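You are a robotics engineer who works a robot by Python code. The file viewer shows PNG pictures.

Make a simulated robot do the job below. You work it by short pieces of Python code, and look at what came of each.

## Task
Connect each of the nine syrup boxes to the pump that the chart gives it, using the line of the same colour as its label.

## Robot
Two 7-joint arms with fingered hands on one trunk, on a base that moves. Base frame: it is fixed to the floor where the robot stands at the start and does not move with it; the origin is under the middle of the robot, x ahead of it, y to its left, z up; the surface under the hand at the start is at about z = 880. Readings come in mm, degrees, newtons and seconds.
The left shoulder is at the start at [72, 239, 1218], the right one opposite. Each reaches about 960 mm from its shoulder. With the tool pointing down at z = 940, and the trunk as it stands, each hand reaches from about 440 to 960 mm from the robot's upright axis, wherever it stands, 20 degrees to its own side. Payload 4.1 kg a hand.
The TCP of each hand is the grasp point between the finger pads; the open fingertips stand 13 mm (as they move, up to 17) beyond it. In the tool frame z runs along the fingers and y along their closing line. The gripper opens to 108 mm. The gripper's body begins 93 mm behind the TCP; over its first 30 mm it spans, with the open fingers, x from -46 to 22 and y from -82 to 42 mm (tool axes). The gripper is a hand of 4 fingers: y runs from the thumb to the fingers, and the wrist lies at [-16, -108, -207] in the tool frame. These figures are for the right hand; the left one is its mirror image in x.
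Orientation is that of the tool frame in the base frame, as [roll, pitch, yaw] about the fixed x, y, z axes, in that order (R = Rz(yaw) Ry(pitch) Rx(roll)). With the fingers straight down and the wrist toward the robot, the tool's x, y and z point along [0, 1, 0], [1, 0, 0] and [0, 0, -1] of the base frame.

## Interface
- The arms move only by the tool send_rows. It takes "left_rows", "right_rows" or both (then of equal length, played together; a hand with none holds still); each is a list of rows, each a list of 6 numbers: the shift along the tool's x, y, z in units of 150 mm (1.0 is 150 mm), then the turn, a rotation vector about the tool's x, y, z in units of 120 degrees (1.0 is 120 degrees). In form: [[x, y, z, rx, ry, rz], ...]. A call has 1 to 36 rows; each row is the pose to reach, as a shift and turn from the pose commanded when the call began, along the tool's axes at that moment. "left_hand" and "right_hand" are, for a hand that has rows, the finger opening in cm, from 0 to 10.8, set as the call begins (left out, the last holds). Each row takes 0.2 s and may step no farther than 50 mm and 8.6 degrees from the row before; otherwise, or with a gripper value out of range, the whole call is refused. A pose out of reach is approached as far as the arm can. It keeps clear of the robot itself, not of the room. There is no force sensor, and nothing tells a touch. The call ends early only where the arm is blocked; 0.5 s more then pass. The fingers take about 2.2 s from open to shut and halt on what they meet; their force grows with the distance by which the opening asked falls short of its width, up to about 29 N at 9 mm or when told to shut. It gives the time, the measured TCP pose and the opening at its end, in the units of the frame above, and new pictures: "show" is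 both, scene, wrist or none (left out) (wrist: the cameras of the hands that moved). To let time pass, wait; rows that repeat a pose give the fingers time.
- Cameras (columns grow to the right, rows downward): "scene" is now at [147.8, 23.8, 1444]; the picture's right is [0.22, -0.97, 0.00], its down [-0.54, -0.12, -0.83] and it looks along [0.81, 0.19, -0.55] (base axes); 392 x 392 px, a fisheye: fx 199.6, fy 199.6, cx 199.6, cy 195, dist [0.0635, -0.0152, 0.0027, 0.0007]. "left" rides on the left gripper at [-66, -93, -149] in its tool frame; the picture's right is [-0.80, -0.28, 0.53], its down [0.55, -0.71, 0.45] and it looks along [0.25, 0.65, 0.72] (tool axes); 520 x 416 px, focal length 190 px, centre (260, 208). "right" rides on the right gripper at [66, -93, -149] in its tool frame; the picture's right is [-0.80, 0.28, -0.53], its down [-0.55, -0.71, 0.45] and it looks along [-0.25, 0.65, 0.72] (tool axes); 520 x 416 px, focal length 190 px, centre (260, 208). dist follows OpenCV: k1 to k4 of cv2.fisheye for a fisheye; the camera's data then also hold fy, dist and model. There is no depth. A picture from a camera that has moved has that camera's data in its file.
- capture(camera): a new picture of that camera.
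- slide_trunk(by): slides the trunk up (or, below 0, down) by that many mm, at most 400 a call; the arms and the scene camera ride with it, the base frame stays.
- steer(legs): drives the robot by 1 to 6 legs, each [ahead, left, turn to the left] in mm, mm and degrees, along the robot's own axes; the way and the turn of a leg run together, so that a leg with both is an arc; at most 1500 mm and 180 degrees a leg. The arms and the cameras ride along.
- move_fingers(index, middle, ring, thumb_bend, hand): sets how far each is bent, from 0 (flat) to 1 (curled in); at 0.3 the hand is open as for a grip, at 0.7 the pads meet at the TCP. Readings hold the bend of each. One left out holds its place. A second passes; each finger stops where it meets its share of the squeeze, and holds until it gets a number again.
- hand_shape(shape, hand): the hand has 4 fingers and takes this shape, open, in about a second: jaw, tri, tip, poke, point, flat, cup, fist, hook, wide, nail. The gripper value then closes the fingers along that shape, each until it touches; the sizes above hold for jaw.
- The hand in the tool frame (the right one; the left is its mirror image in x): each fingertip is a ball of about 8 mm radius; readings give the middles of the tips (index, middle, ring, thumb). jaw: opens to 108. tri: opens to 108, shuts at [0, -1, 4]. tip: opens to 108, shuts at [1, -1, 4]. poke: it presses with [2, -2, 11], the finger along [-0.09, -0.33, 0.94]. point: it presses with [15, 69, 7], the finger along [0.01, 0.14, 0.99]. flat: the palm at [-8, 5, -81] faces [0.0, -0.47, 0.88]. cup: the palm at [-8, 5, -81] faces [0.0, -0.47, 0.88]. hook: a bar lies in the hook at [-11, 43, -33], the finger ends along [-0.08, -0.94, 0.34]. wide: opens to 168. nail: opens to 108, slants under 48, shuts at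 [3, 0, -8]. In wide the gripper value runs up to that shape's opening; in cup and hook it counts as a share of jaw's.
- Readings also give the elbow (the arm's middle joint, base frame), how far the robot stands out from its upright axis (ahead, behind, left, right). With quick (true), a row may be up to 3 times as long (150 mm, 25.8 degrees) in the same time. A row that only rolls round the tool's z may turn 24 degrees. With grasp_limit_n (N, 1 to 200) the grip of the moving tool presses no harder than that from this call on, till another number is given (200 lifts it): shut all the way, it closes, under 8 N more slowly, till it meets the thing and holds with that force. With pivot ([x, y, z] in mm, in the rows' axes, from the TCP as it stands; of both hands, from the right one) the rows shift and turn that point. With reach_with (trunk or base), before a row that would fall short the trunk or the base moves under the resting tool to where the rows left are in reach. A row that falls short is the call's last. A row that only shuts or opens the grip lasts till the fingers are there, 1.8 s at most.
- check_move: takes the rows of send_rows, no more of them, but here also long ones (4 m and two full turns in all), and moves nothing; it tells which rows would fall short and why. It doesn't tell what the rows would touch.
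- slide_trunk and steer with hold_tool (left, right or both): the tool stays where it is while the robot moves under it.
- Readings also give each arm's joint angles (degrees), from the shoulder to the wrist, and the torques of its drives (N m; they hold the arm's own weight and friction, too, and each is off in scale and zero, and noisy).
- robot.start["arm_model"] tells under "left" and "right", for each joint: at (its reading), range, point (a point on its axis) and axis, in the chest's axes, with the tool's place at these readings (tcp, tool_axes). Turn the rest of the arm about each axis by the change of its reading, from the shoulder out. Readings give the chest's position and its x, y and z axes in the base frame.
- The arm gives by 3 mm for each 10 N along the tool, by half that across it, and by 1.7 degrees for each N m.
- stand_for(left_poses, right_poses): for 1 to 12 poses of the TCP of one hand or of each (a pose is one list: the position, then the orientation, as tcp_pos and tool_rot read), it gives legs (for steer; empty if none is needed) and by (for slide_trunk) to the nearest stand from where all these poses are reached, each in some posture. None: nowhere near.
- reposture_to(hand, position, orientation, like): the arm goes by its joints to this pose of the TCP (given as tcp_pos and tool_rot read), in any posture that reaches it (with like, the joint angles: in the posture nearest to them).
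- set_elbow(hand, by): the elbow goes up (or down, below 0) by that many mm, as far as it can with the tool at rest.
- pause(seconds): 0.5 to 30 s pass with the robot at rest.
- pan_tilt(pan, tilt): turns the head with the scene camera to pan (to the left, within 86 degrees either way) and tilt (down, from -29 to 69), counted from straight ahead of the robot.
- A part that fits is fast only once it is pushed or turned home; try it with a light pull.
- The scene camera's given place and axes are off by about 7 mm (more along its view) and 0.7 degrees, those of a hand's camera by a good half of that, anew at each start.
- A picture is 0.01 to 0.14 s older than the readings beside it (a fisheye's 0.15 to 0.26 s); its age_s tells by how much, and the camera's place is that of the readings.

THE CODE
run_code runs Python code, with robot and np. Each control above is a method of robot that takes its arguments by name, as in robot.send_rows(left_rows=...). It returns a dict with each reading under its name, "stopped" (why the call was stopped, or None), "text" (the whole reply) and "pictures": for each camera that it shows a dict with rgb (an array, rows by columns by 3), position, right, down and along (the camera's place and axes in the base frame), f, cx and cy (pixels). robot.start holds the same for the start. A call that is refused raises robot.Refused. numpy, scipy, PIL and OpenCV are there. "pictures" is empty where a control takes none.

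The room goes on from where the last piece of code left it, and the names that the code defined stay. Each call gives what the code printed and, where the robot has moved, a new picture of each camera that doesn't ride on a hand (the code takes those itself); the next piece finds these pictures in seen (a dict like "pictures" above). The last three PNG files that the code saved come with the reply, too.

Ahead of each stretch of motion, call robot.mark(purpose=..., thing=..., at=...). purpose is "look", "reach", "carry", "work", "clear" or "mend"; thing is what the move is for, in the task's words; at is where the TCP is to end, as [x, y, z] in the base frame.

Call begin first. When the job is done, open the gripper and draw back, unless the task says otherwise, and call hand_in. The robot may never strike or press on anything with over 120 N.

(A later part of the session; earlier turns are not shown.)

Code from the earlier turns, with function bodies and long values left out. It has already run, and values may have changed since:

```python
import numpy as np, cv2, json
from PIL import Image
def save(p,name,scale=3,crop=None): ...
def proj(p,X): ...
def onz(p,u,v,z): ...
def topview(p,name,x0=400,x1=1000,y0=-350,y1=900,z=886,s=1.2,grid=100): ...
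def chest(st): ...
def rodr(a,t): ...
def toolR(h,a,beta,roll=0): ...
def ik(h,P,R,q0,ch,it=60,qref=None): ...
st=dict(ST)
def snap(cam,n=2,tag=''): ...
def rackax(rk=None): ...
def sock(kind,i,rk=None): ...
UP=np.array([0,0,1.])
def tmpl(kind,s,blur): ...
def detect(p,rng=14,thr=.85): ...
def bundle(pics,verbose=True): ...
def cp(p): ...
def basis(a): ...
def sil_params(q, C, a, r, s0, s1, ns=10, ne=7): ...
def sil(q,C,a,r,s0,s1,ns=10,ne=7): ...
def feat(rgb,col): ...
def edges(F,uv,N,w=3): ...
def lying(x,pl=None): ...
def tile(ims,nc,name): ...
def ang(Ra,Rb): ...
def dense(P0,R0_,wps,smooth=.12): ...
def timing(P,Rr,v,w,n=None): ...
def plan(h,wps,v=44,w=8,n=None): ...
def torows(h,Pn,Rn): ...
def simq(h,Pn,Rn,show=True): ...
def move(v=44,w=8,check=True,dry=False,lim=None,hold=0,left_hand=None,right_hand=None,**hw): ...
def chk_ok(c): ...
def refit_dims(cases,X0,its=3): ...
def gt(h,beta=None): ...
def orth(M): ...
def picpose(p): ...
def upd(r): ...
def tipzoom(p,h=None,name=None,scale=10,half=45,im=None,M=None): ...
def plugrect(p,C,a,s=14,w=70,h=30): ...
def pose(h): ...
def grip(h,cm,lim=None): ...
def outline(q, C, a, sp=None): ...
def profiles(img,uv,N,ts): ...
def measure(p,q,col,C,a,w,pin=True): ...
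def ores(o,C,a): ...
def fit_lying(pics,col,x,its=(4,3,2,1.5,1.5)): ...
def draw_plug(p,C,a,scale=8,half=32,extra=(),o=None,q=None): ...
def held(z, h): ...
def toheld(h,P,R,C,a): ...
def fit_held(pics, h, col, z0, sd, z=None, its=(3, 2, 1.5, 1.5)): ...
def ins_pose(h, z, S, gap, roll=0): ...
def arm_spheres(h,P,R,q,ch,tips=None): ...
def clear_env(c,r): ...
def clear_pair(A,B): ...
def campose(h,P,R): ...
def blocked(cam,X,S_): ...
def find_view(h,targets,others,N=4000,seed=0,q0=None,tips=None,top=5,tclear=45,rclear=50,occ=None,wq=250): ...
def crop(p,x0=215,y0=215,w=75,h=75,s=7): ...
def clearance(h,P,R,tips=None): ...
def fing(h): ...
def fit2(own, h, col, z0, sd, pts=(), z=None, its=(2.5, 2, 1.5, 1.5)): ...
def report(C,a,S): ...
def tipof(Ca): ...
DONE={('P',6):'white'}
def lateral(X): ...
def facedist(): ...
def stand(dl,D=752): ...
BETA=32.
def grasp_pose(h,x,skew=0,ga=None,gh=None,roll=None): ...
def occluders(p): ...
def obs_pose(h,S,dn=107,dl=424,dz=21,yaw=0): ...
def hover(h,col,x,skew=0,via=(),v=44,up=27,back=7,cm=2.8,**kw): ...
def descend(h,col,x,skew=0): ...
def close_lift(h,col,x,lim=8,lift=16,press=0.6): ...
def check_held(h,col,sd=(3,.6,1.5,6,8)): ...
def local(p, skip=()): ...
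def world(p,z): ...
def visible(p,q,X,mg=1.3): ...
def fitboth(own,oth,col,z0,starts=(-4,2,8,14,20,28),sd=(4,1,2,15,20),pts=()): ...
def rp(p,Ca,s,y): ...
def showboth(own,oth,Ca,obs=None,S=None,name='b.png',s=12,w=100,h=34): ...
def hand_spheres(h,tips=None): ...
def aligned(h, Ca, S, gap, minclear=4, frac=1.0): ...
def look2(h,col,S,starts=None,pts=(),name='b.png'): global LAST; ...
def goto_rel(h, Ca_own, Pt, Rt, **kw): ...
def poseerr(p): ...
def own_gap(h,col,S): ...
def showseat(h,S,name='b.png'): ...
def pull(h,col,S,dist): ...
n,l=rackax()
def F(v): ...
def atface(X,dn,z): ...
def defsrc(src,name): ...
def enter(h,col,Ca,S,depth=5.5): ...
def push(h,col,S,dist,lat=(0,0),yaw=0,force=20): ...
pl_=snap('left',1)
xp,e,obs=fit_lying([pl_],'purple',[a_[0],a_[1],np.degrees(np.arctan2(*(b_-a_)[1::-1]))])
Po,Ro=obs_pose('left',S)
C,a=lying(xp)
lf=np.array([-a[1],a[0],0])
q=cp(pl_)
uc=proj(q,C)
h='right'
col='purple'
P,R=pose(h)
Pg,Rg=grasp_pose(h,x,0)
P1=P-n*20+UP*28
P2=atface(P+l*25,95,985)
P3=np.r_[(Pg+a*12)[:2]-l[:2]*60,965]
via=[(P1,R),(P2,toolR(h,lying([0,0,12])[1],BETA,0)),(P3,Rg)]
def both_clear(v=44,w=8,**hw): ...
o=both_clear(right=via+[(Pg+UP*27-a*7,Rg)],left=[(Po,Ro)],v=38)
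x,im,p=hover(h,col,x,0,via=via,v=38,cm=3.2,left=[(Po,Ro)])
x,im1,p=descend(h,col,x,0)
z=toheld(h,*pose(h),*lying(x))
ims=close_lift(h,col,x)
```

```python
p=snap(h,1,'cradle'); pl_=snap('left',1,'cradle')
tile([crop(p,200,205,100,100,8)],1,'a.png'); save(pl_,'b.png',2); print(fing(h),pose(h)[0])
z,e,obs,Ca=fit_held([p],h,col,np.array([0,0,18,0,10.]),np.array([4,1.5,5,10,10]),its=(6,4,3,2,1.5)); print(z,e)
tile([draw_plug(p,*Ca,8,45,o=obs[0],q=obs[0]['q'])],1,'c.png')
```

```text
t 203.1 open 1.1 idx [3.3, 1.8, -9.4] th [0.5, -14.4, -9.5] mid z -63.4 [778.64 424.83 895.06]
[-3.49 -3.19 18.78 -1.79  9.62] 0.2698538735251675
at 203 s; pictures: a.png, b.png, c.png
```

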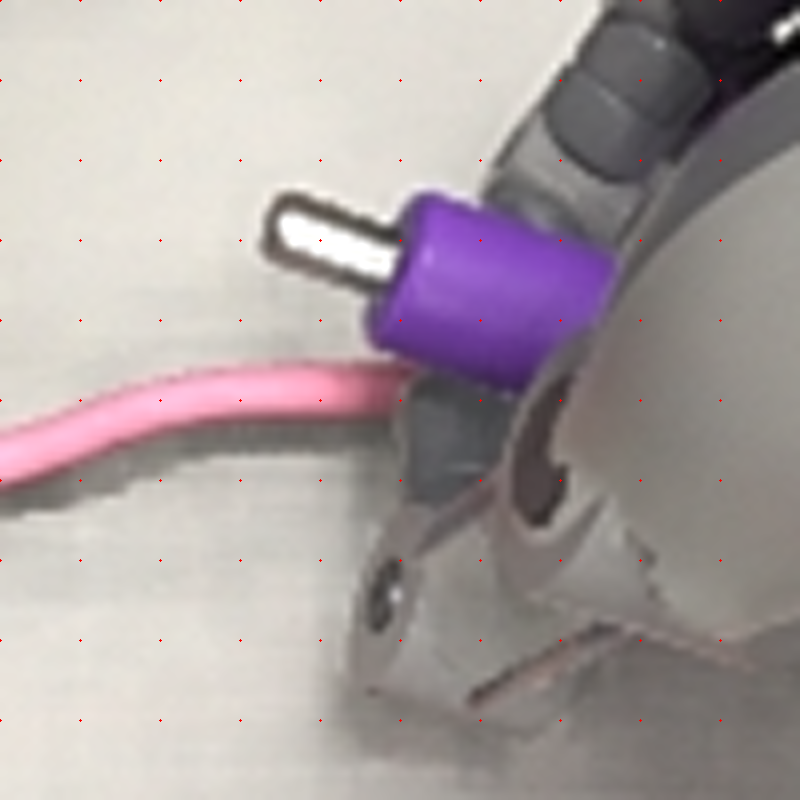

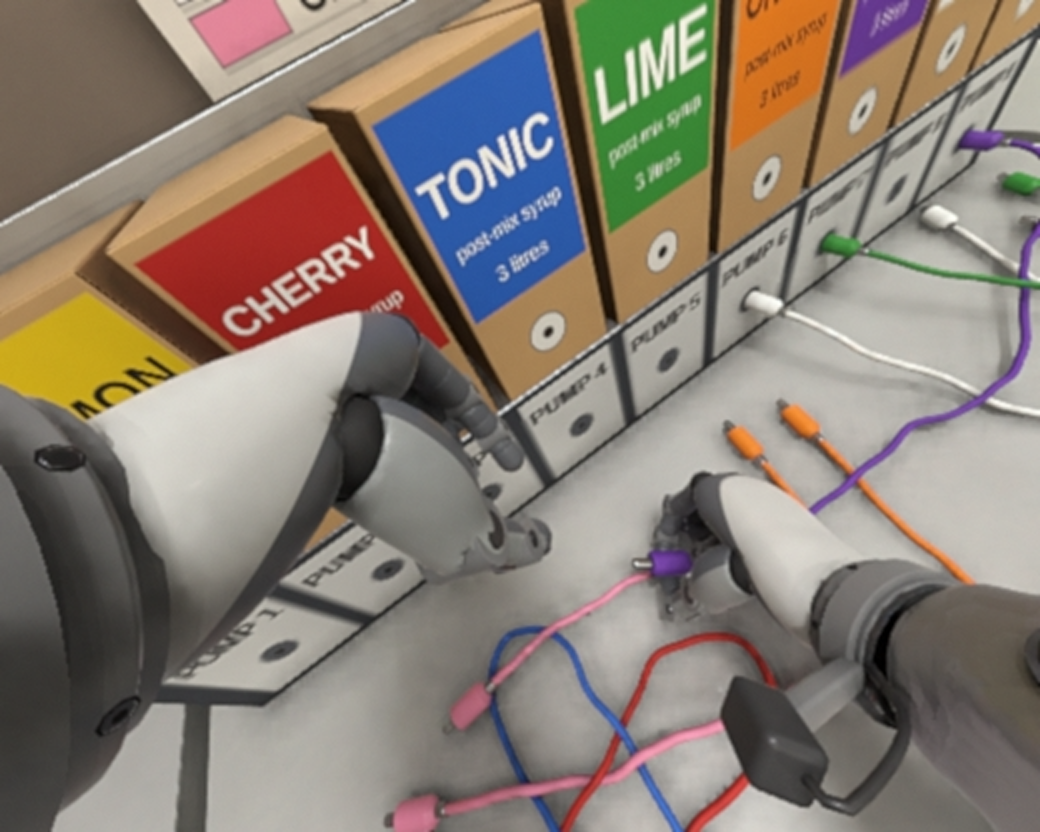

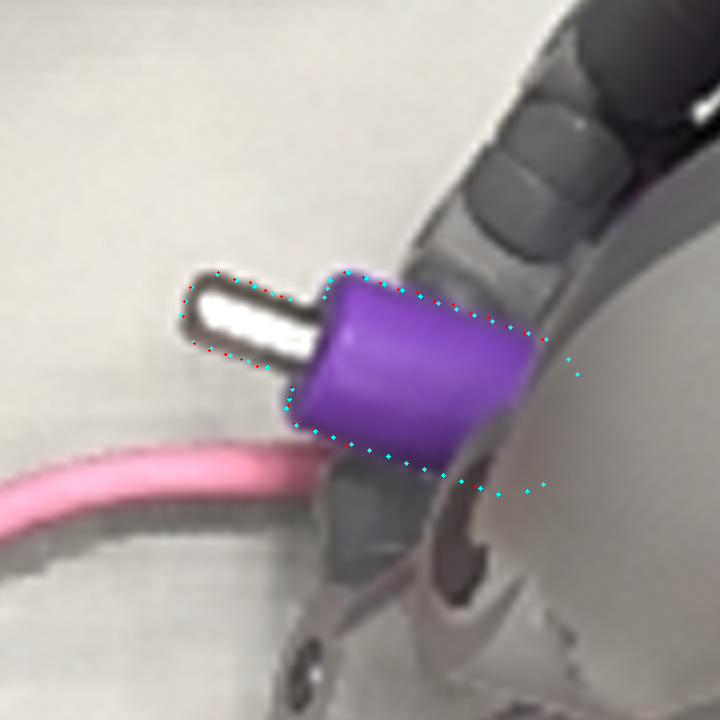

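```python
P,R=pose(h); a=lying(x)[1]; lf=np.array([-a[1],a[0],0])
P2=P-lf*42+a*10; P2[2]=883; R2=toolR(h,lying([0,0,50])[1],BETA,0)
robot.mark(purpose='mend',thing='purple plug, free it from the pink line',at=F(P2))
grip(h,1.0)
p=snap(h,1,'pink dropped'); i0=crop(p,200,205,100,100,7)
move(right=[(P-lf*28+a*7,R2),(P2,R2)],v=12)
p=snap(h,1,'moved'); tile([i0,crop(p,200,205,100,100,7)],2,'a.png'); pl_=snap('left',1); tile([crop(pl_,280,220,140,120,6)],1,'b.png')
```

```text
right opening 10.9 tips [[2.3, 14.1, -6.6], [-9.1, -3.9, -49.7], [-26.1, -8.3, -60.4], [0.5, -14.4, -9.5]] t 204.4
right at [819.84 414.78 882.69] off [-0.29  1.93 -0.31] 0.4 deg open 10.4 q [ 29   0 -56  64 -24 -67 129] elbow z 1092.1
at 207 s; pictures: scene, a.png, b.png
```

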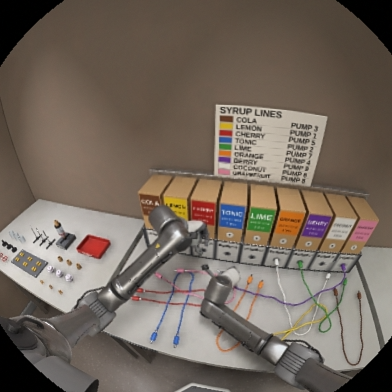

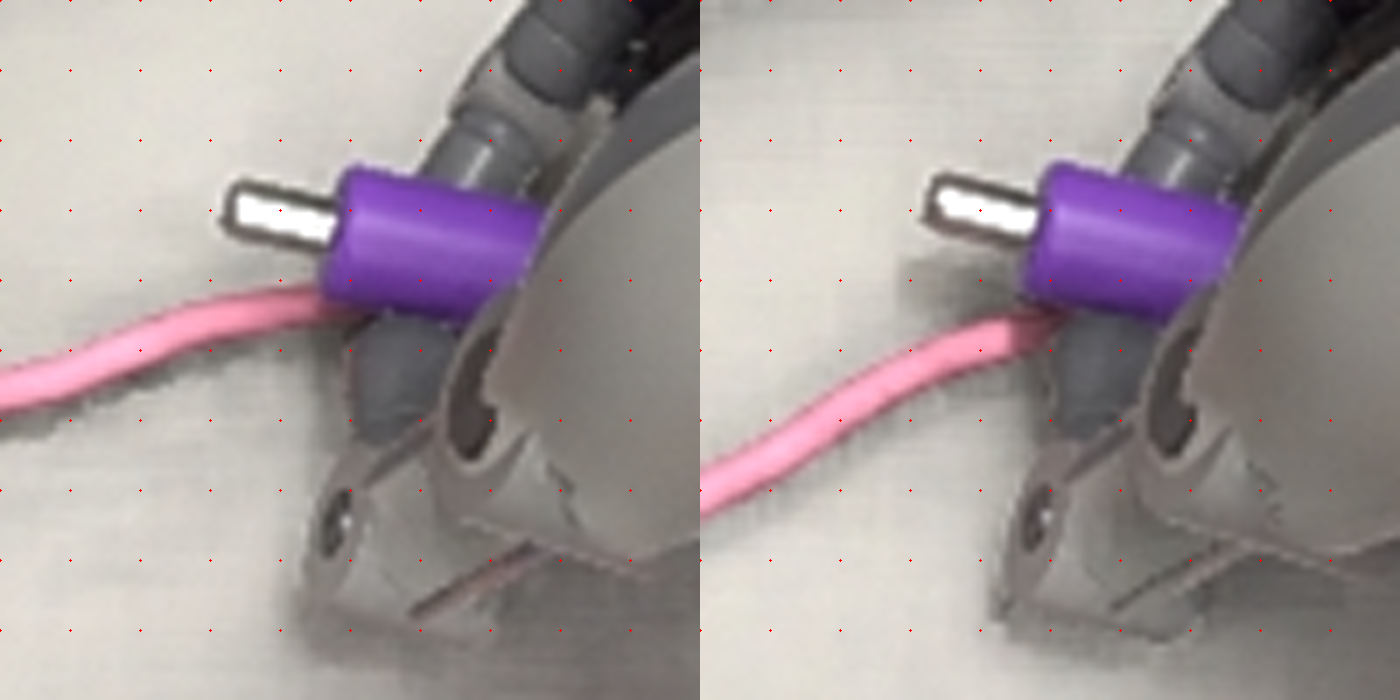

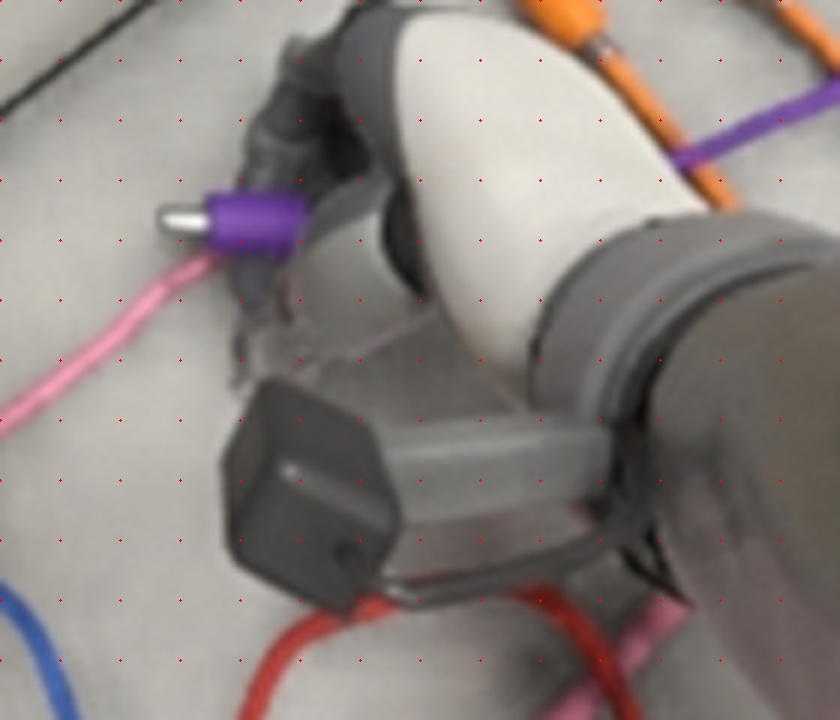

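```python
P,R=pose(h)
move(right=[(P+UP*24,R)],v=10)
p=snap(h,1,'raised'); pl_=snap('left',1)
tile([crop(p,190,205,110,110,7),crop(pl_,290,230,110,110,7)],2,'a.png')
z,e,obs,Ca=fit_held([p],h,col,np.array([-2,-1,15,0,5.]),np.array([4,1.5,5,10,10]),its=(6,4,3,2,1.5)); print(z,e,fing(h))
```

```text
right at [820.64 414.14 906.47] off [ 0.8  -0.64 -0.22] 0.1 deg open 10.6 q [ 29   1 -55  69 -23 -70 127] elbow z 1094.8
[-0.65  2.41 13.41 -6.34  8.93] 0.506588811843328 t 208.5 open 10.6 idx [1.9, 13.4, -7.2] th [1.1, -13.0, -8.8] mid z -51.1
at 208 s; pictures: scene, a.png
```

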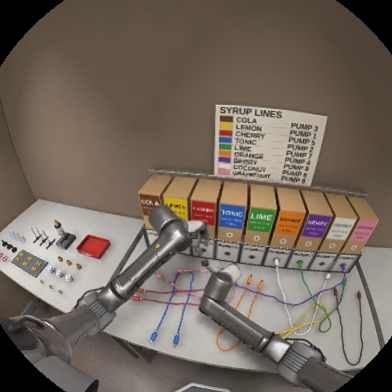

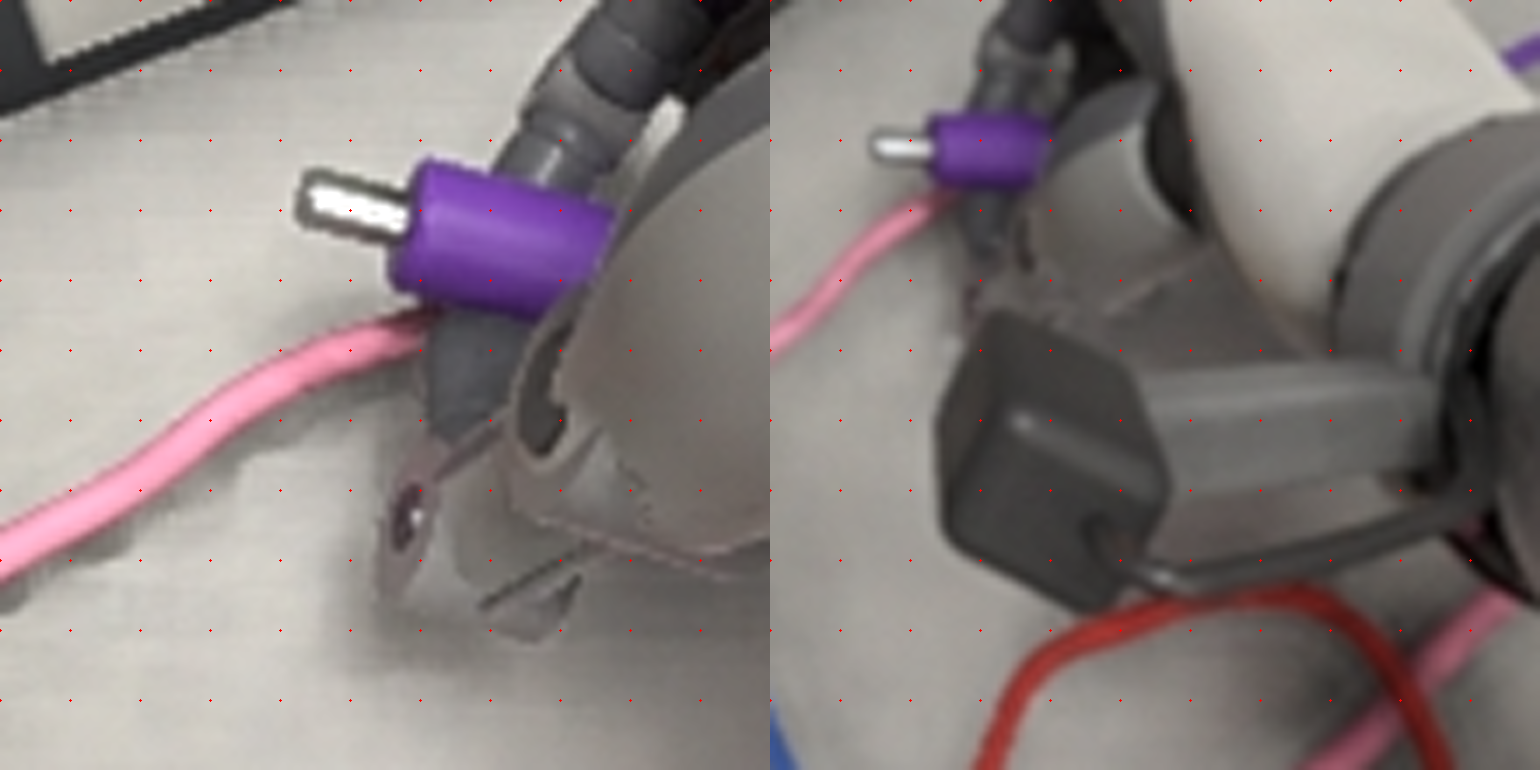

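```python
P,R=pose(h); P2=P.copy(); P2[2]=889
move(right=[(P2,R)],v=10)
grip(h,1.75)
p=snap(h,1,'sunk'); pl_=snap('left',1)
tile([crop(p,190,205,110,110,7),crop(pl_,290,230,110,110,7)],2,'a.png')
z,e,obs,Ca=fit_held([p],h,col,np.array([-1,0,10,0,3.]),np.array([4,1,5,10,10]),its=(6,4,3,2,1.5)); print(z,e,fing(h))
```

```text
right at [821.02 413.27 891.3 ] off [ 0.38 -0.87  2.3 ] 0.1 deg open 9.6 q [ 29   1 -56  66 -24 -68 128] elbow z 1097.2
right opening 18.0 tips [[2.3, 15.9, -6.6], [-8.6, -3.7, -50.2], [-27.1, -8.4, -58.6], [1.2, -17.2, -8.8]] t 210.8
[-0.81  0.05  9.97 -9.92  4.91] 0.410685716481393 t 210.8 open 18.0 idx [2.3, 15.9, -6.6] th [1.2, -17.2, -8.8] mid z -50.2
at 211 s; pictures: scene, a.png
```

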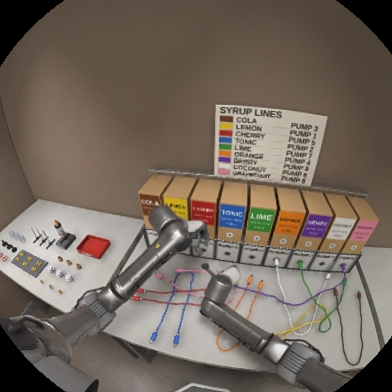

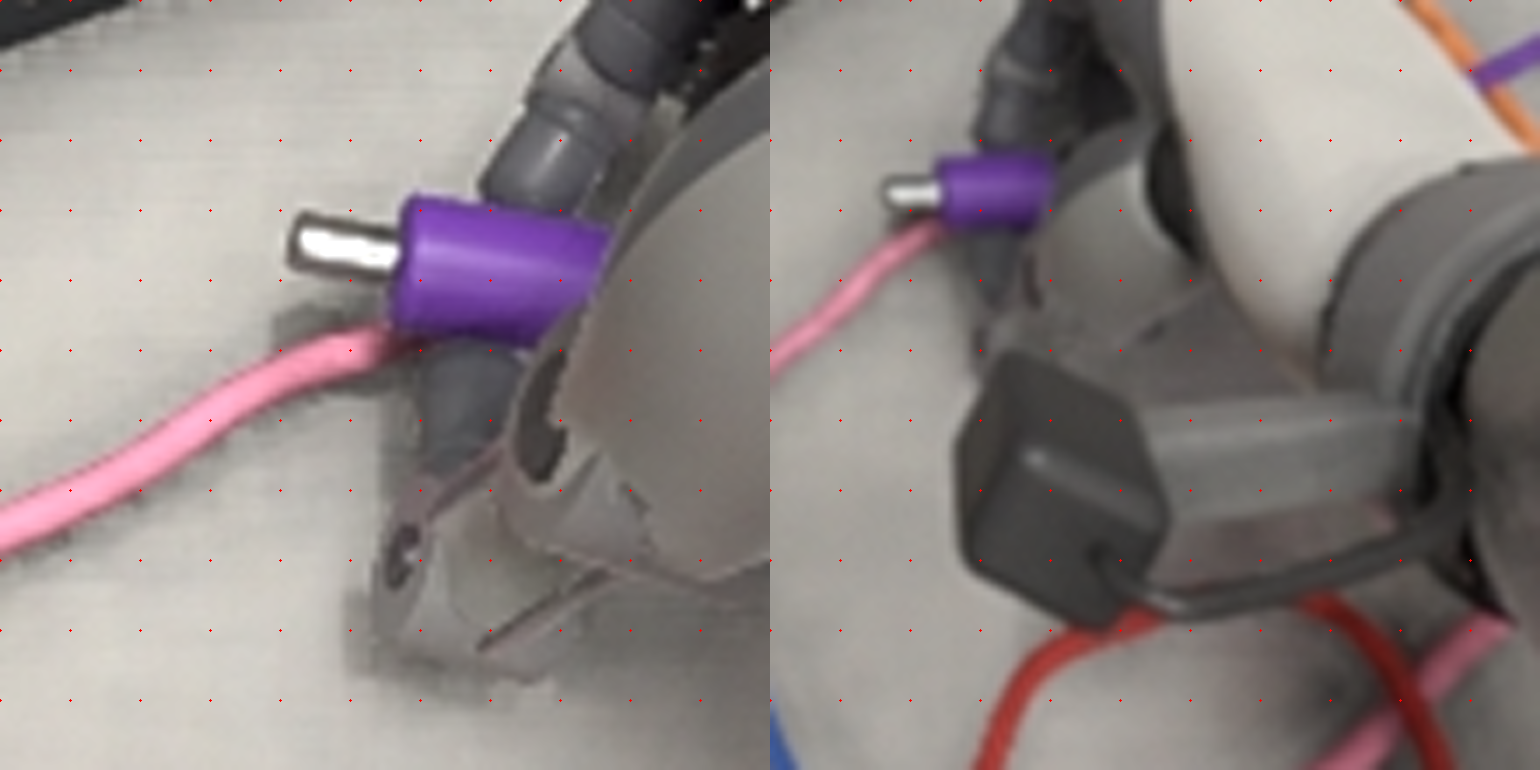

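```python
P,R=pose(h); P2=P.copy(); P2[2]=880.5
move(right=[(P2,R)],v=8)
grip(h,4.5)
p=snap(h,1,'laid'); pl_=snap('left',1)
x2,e,obs=fit_lying([p],col,np.r_[(P2+lying([0,0,50])[1]*1)[:2],56]); print(x2,e,toheld(h,*pose(h),*lying(x2)))
tile([draw_plug(p,*lying(x2),7,55,o=obs[0]),crop(pl_,290,230,110,110,7)],2,'a.png')
```

```text
right at [818.72 414.78 880.65] off [-2.3   1.42  0.15] 0.1 deg open 17.6 q [ 29   0 -56  63 -24 -66 130] elbow z 1097.2
right opening 42.4 tips [[0.6, 30.3, -7.8], [-8.6, -3.7, -50.2], [-26.5, -8.4, -59.0], [-0.3, -27.8, -8.8]] t 213.8
[822.54 412.42  69.71] 0.22360515010060059 [  1.15   3.04   6.78 -19.28  -0.13]
at 214 s; pictures: scene, a.png
```

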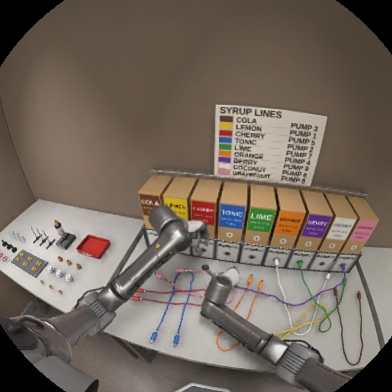

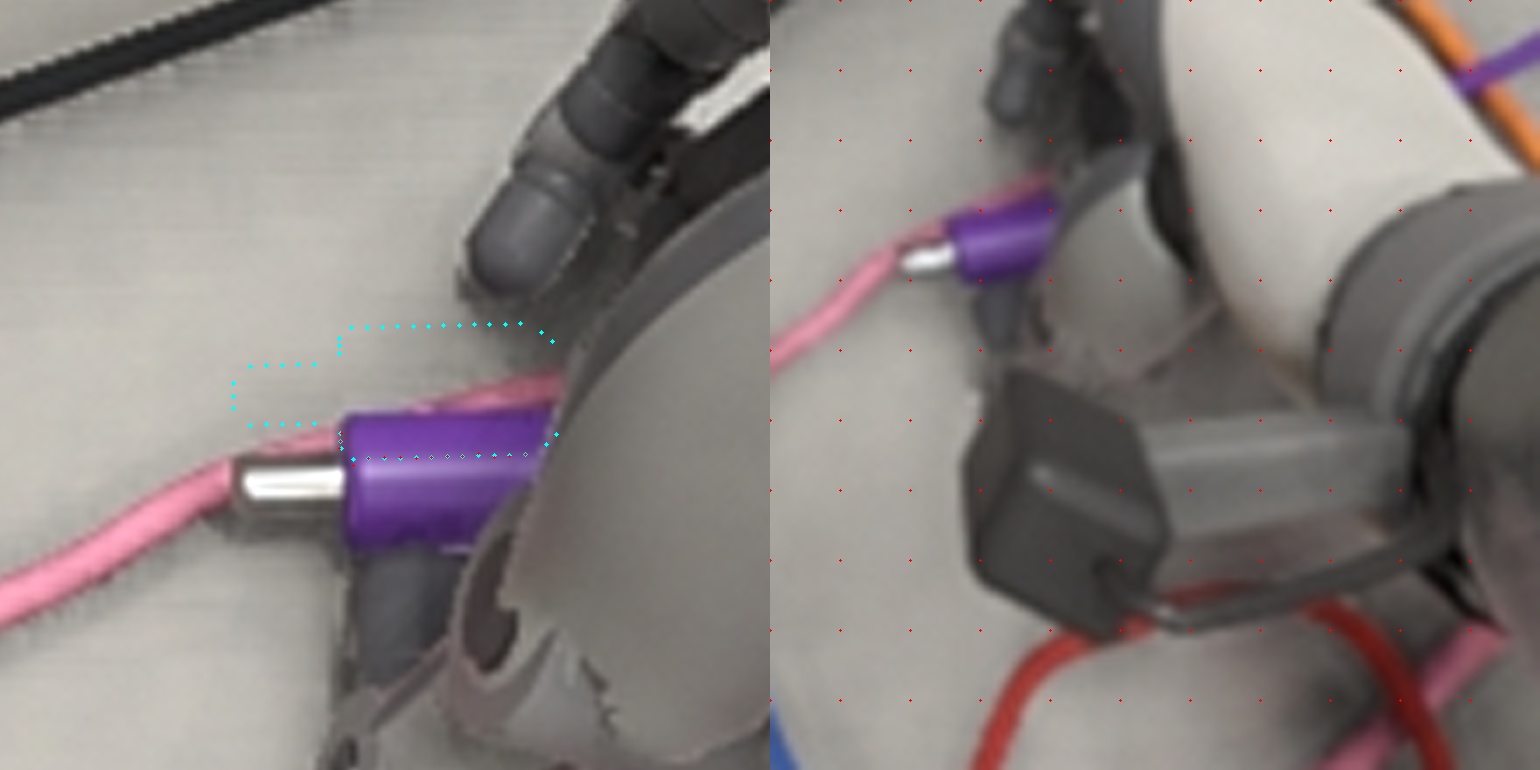

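```python
P,R=pose(h); a0=lying([0,0,50.4])[1]; lf0=np.array([-a0[1],a0[0],0])
x2,e,obs=fit_lying([p],col,np.r_[(P+lf0*9+a0*1)[:2],70]); print(x2,e,toheld(h,P,R,*lying(x2)))
C,a=lying(x2); lf=np.array([-a[1],a[0],0])
xt=np.r_[(C+lf*27-a*4)[:2],x2[2]+5]; Pg,Rg=grasp_pose(h,xt,0); Pm,Rm=grasp_pose(h,x2,0)
wp=[(P+UP*7,R),(Pm+UP*7.5,Rm),(Pg+UP*7.5+lf*5,Rg)]
move(right=wp,v=9,w=5,right_hand=2.7)
p=snap(h,1,'nudged'); pl_=snap('left',1)
x3,e,obs=fit_lying([p],col,xt,its=(6,5,4,3,2,1.5)); print(x3,e,toheld(h,*pose(h),*lying(x3)))
tile([draw_plug(p,*lying(x3),7,55,o=obs[0]),crop(pl_,280,230,110,110,7)],2,'a.png')
```

```text
[809.65 416.72  69.99] 0.2831085873238289 [ -3.75  -9.63   6.77 -19.56  -0.13]
right at [777.73 420.62 883.53] off [ 0.3  -0.39 -3.57] 0.4 deg open 27.6 q [ 27  11 -62  78 -15 -54 114] elbow z 1094.9
[781.75 415.32  80.49] 0.32469016125300215 [-4.07  5.3   5.63 -5.7   0.15]
at 216 s; pictures: scene, a.png
```

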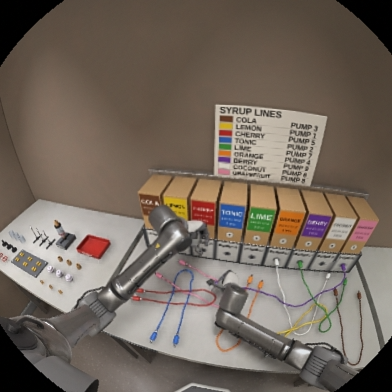

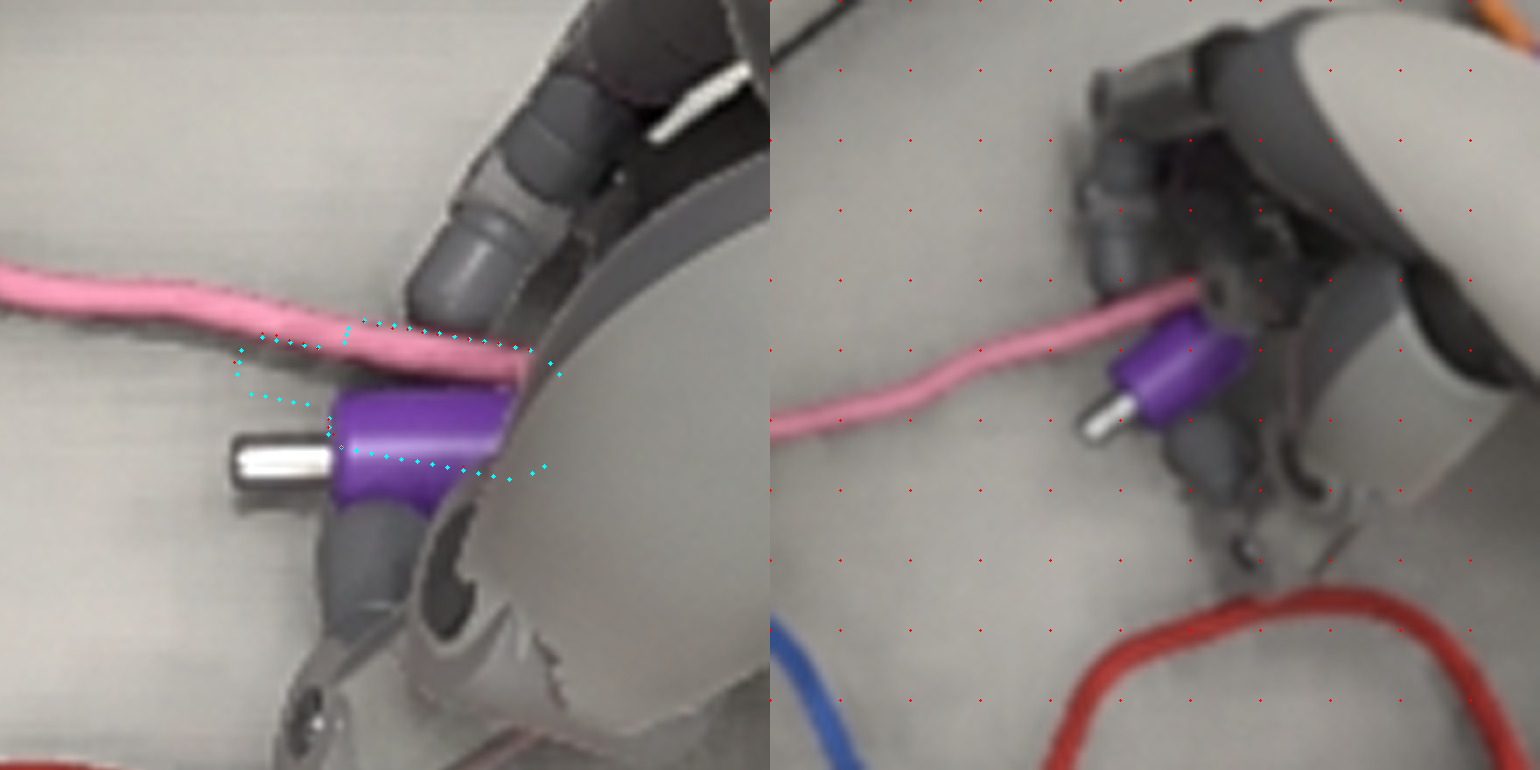

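```python
print(local(pl_)); save(pl_,'b.png',2); ps=snap('scene',1); topview(cp(ps),'c.png',x0=550,x1=950,y0=250,y1=850,s=2)
```

```text
(['P1', 'P2', 'P4', 'P5', 'P8', 'B4', 'B5', 'B6', 'B7', 'B8'], [0.31, -0.8, 0.46, -0.01, -0.03, 0.0], 0.16)
at 216 s; pictures: b.png, c.png
```

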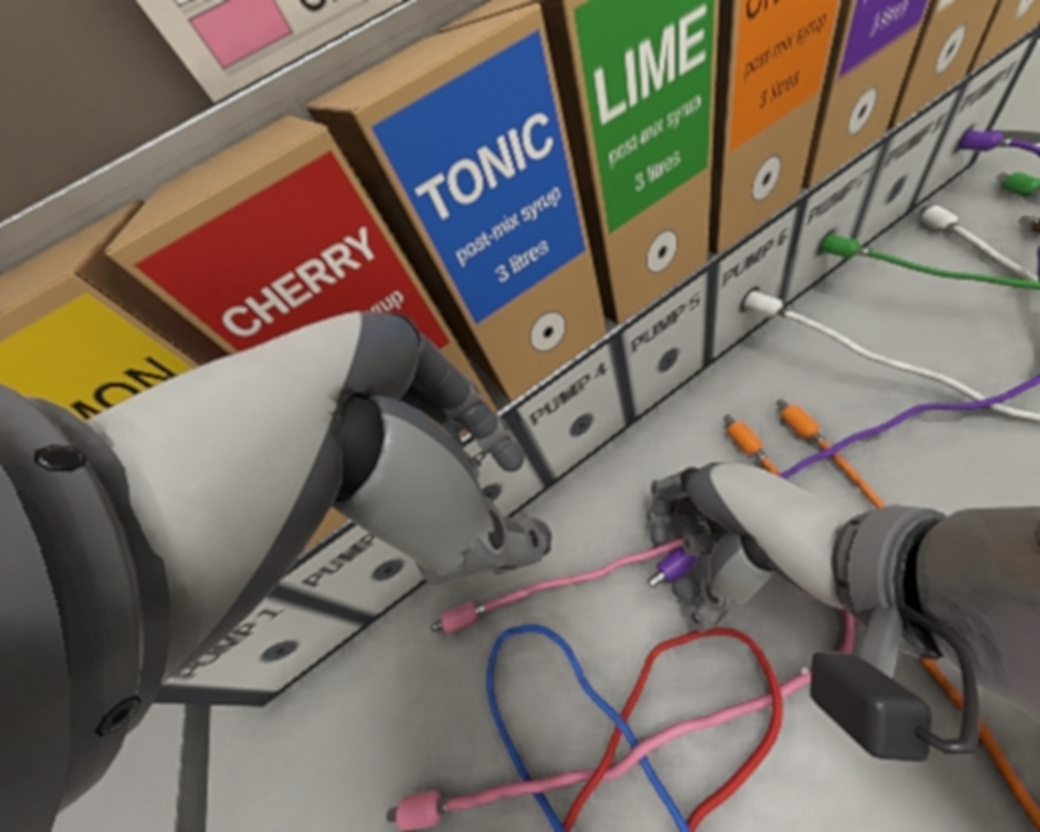

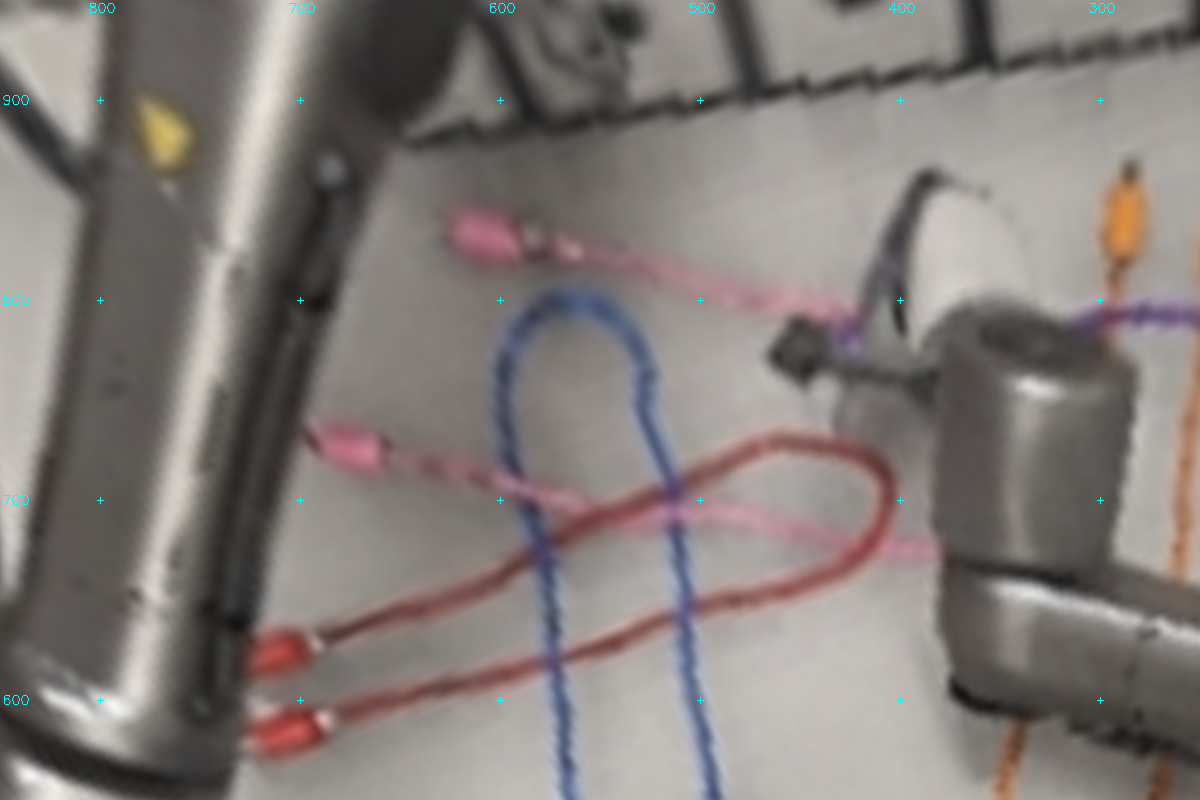

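```python
def guess(p,col,uv_body,uv_pin,sc=1.):
    q=cp(p); a_=onz(q,uv_body[0]/sc,uv_body[1]/sc,889.2); b_=onz(q,uv_pin[0]/sc,uv_pin[1]/sc,889.2)
    x,e,obs=fit_lying([p],col,[a_[0],a_[1],np.degrees(np.arctan2(*(b_-a_)[1::-1]))]); print(col,x,'rms %.2f'%e,'lateral',np.round(lateral(x)),'face %.0f'%((sock('P',5)-lying(x)[0])@rackax()[0])); return x
xk=guess(pl_,'pink',(458,617),(434,628),2)
for sk in (0,-6,-12): print(sk,clearance(h,*grasp_pose(h,xk,sk)))
Pg,Rg=grasp_pose(h,xk,0)
robot.mark(purpose='reach',thing='pink line, plug for pump 8',at=F(Pg))
P,R=pose(h); lf=np.array([-1,0.2,0])
move(right=[(P+UP*25-lf*4,R),(P+UP*62-lf*8+l*10,R)],v=20)
p=snap(h,1,'left purple'); pl_=snap('left',1); tile([crop(p,190,205,110,110,7),crop(pl_,260,220,150,150,5)],2,'a.png')
```

```text
pink [829.92 605.08  94.38] rms 0.49 lateral [235. 691.] face 54
0 (np.float64(3.2), np.float64(-1.7))
-6 (np.float64(4.2), np.float64(-1.7))
-12 (np.float64(5.6), np.float64(-1.7))
right at [785.4  431.2  947.56] off [0.99 2.27 2.03] 0.1 deg open 26.8 q [ 30  12 -60  86 -10 -63 109] elbow z 1103.8
at 218 s; pictures: scene, a.png
```

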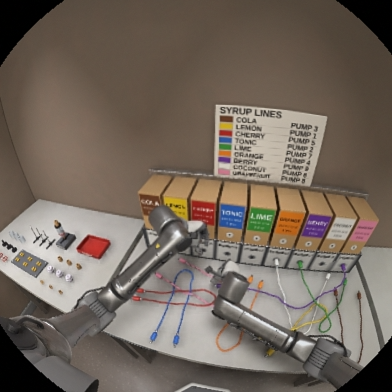

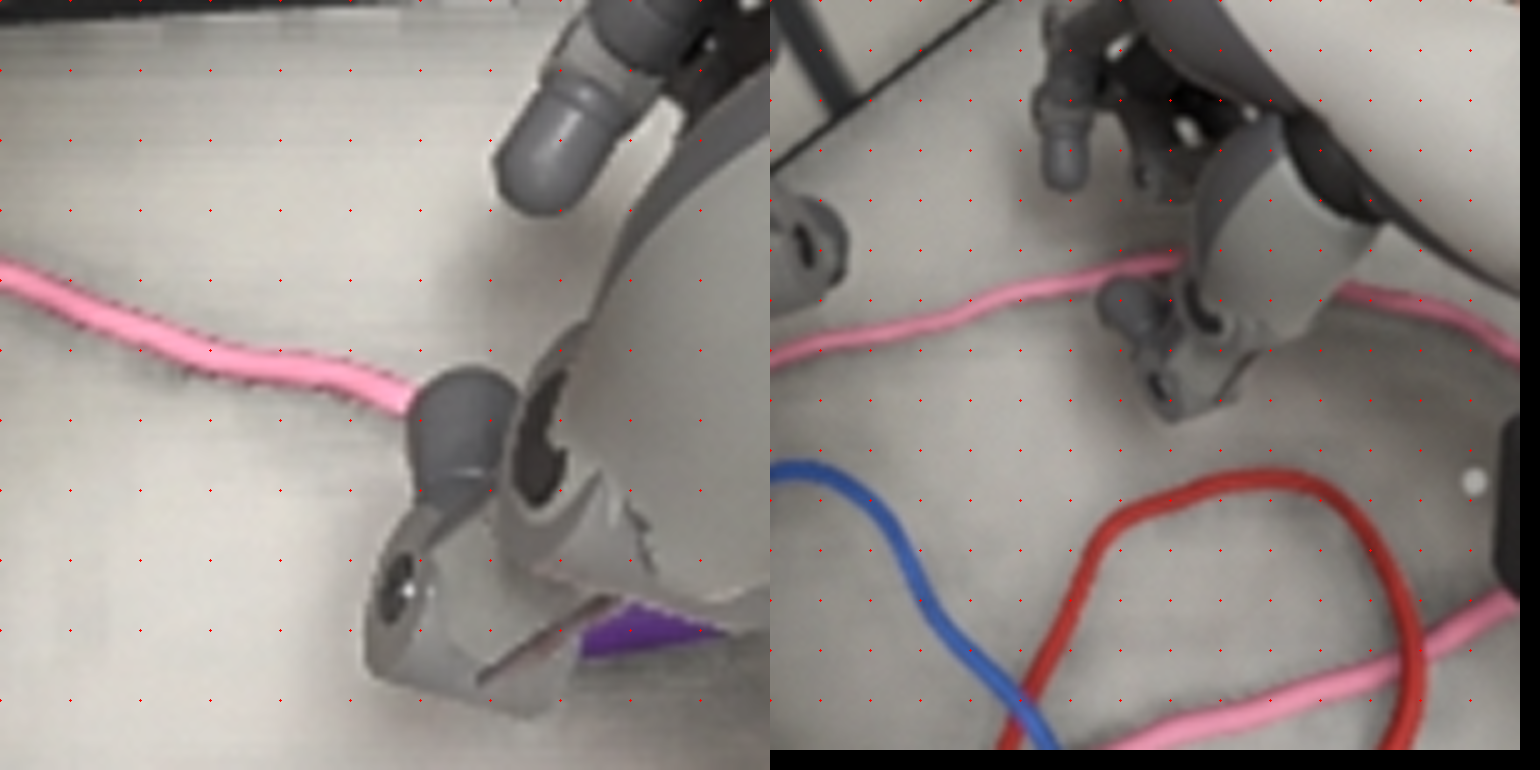

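```python
stand(160)
p=snap(h,1,'see pink'); pl_=snap('left',1); print(local(p),local(pl_))
xk2,e,obs=fit_lying([p],'pink',[830,605,80],its=(6,4,3,2,1.5,1.5)); print(xk2,e)
tile([draw_plug(p,*lying(xk2),7,50,o=obs[0])],1,'a.png'); Image.fromarray(np.vstack([cv2.resize(q_['rgb'],None,fx=2,fy=2,interpolation=cv2.INTER_CUBIC) for q_ in (p,pl_)]).astype(np.uint8)).save('b.png')
```

```text
base [147.1, 438.8, 7.4] face 753 t 219.8
(['P1', 'P2', 'P5', 'B2', 'B3', 'B4'], [-0.72, -0.24, -0.13, -0.03, -0.06, 0.04], 0.12) (['P3', 'P4', 'P5', 'P8', 'B3', 'B4', 'B5', 'B6'], [-0.96, -0.44, -0.01, 0.01, -0.04, -0.03], 0.08)
[839.46 608.48  80.89] 0.6040459593372882
at 220 s; pictures: scene, a.png, b.png
```

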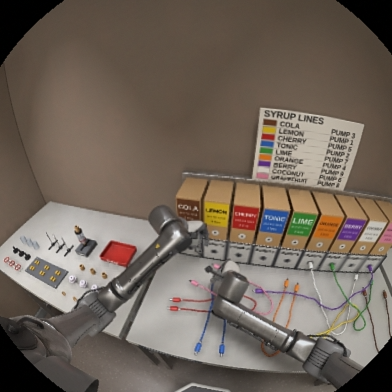

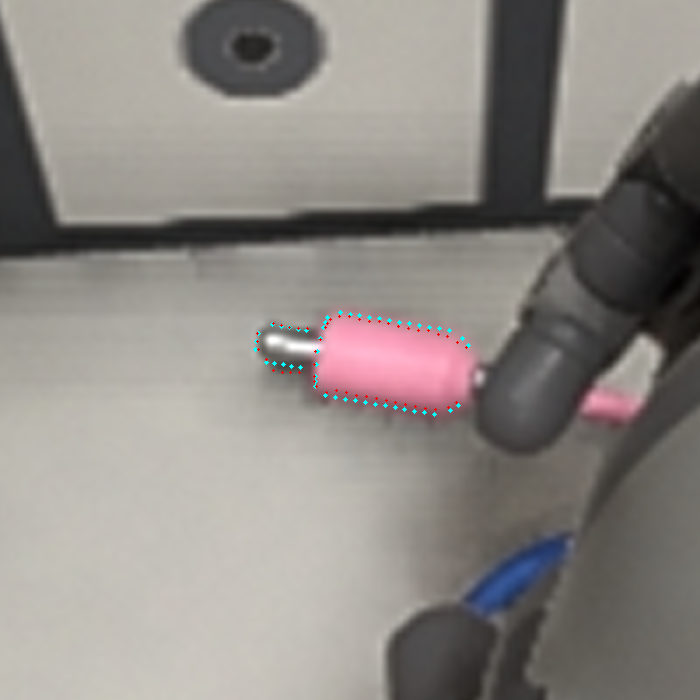

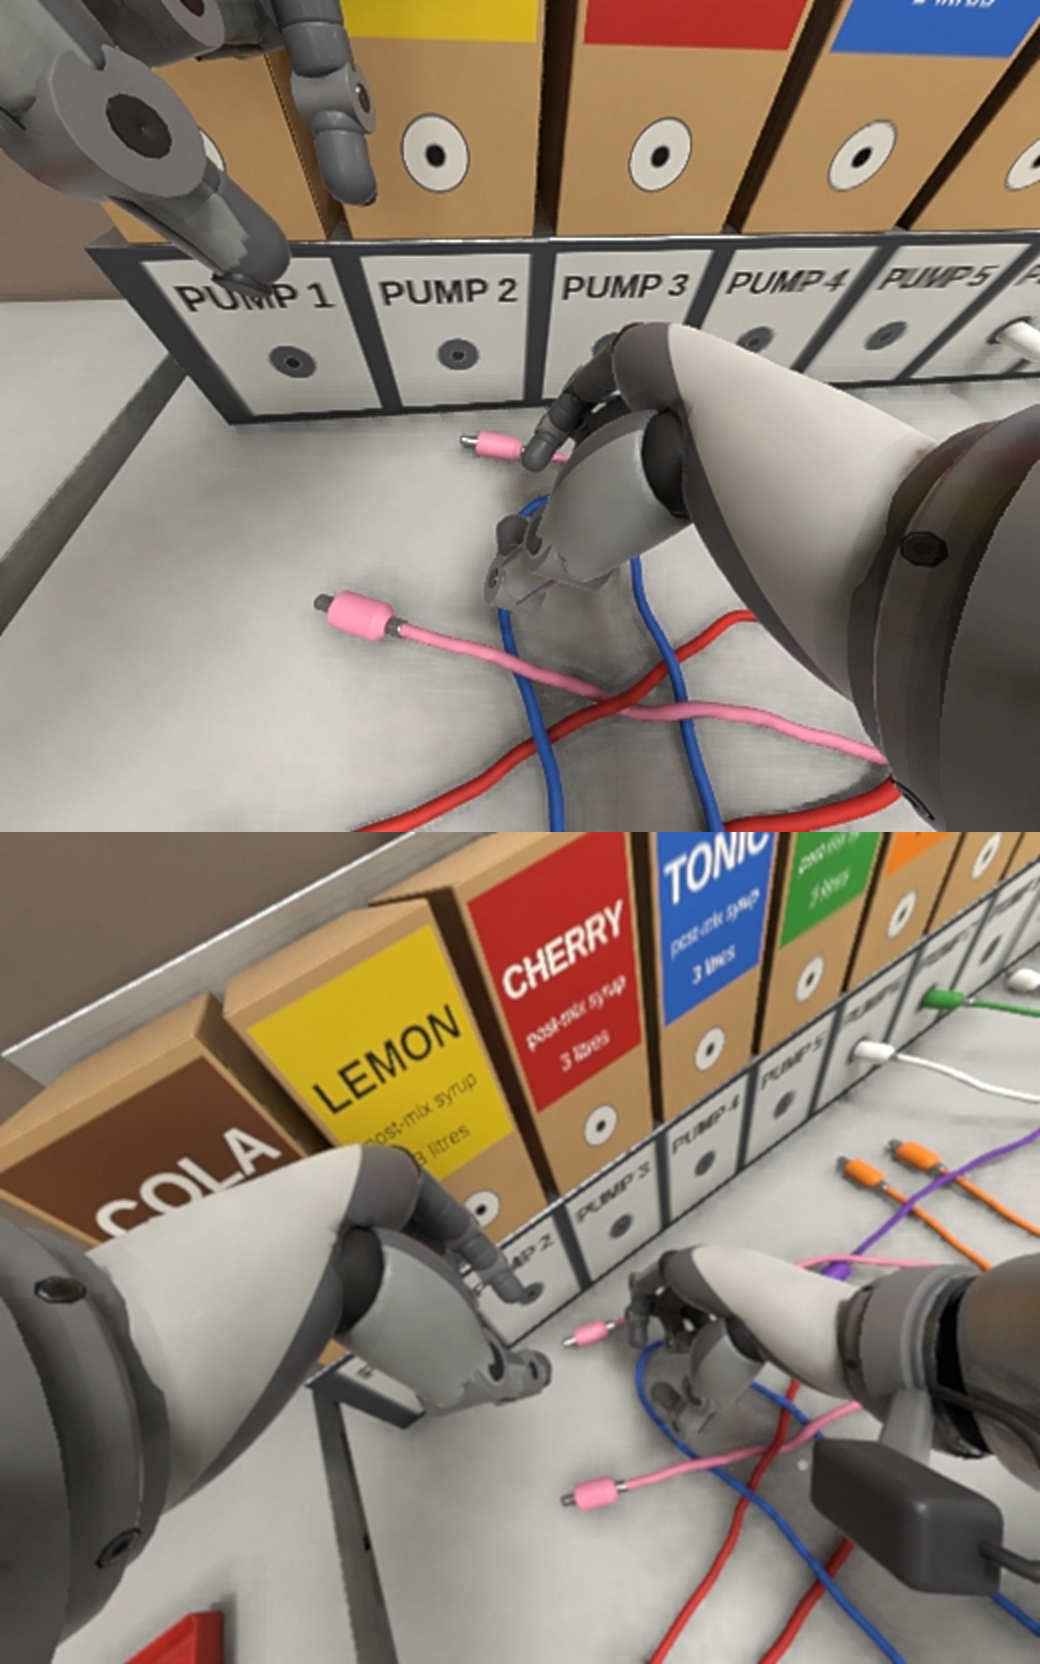

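```python
col='pink'; x=xk2; tips=np.array(st['right_fingertips']); tips[0]=[1.5,19.5,-7.8]; tips[3]=[0.8,-20.5,-9]
for sk in (0,-6,-10,-14): print(sk,clearance(h,*grasp_pose(h,x,sk),tips=tips))
SK=-10; Pg,Rg=grasp_pose(h,x,SK); a=lying(x)[1]
o=both_clear(right=[(Pg+UP*27-a*7-n*6,Rg)],v=20)
move(right=[(Pg+UP*27-a*7-n*6,Rg)],v=20,right_hand=2.4)
p=snap(h,1,'over pink'); print(local(p)); x2,e,obs=fit_lying([p],col,x); print(x2,e,fing(h)); x=x2
pl_=snap('left',1); tile([draw_plug(p,*lying(x),8,45,o=obs[0]),crop(pl_,260,200,120,120,6)],2,'a.png')
```

```text
0 (np.float64(-0.6), np.float64(-0.5))
-6 (np.float64(1.3), np.float64(-0.5))
-10 (np.float64(2.7), np.float64(-0.5))
-14 (np.float64(4.3), np.float64(-0.5))
arms, rack, table, plugs: [[67, 57, 46, 37, 28, 25], [70, 56, 42, 28, 14, 10], [60, 53, 45, 37, 29, 26], [336, 331, 326, 322, 319, 318]]
right at [830.84 597.21 906.18] off [-1.54 -0.49 -0.42] 0.2 deg open 24.5 q [ 35   6 -58  66 -10 -52 113] elbow z 1120.9
(['P1', 'P2', 'P4'], [-0.31, -0.95, 1.1, 0.05, -0.1, 0.05], 0.06)
[839.3  608.33  80.04] 0.41885358368852826 t 221.3 open 24.5 idx [1.0, 19.6, -6.4] th [0.7, -20.3, -8.9] mid z -50.2
at 221 s; pictures: scene, a.png
```

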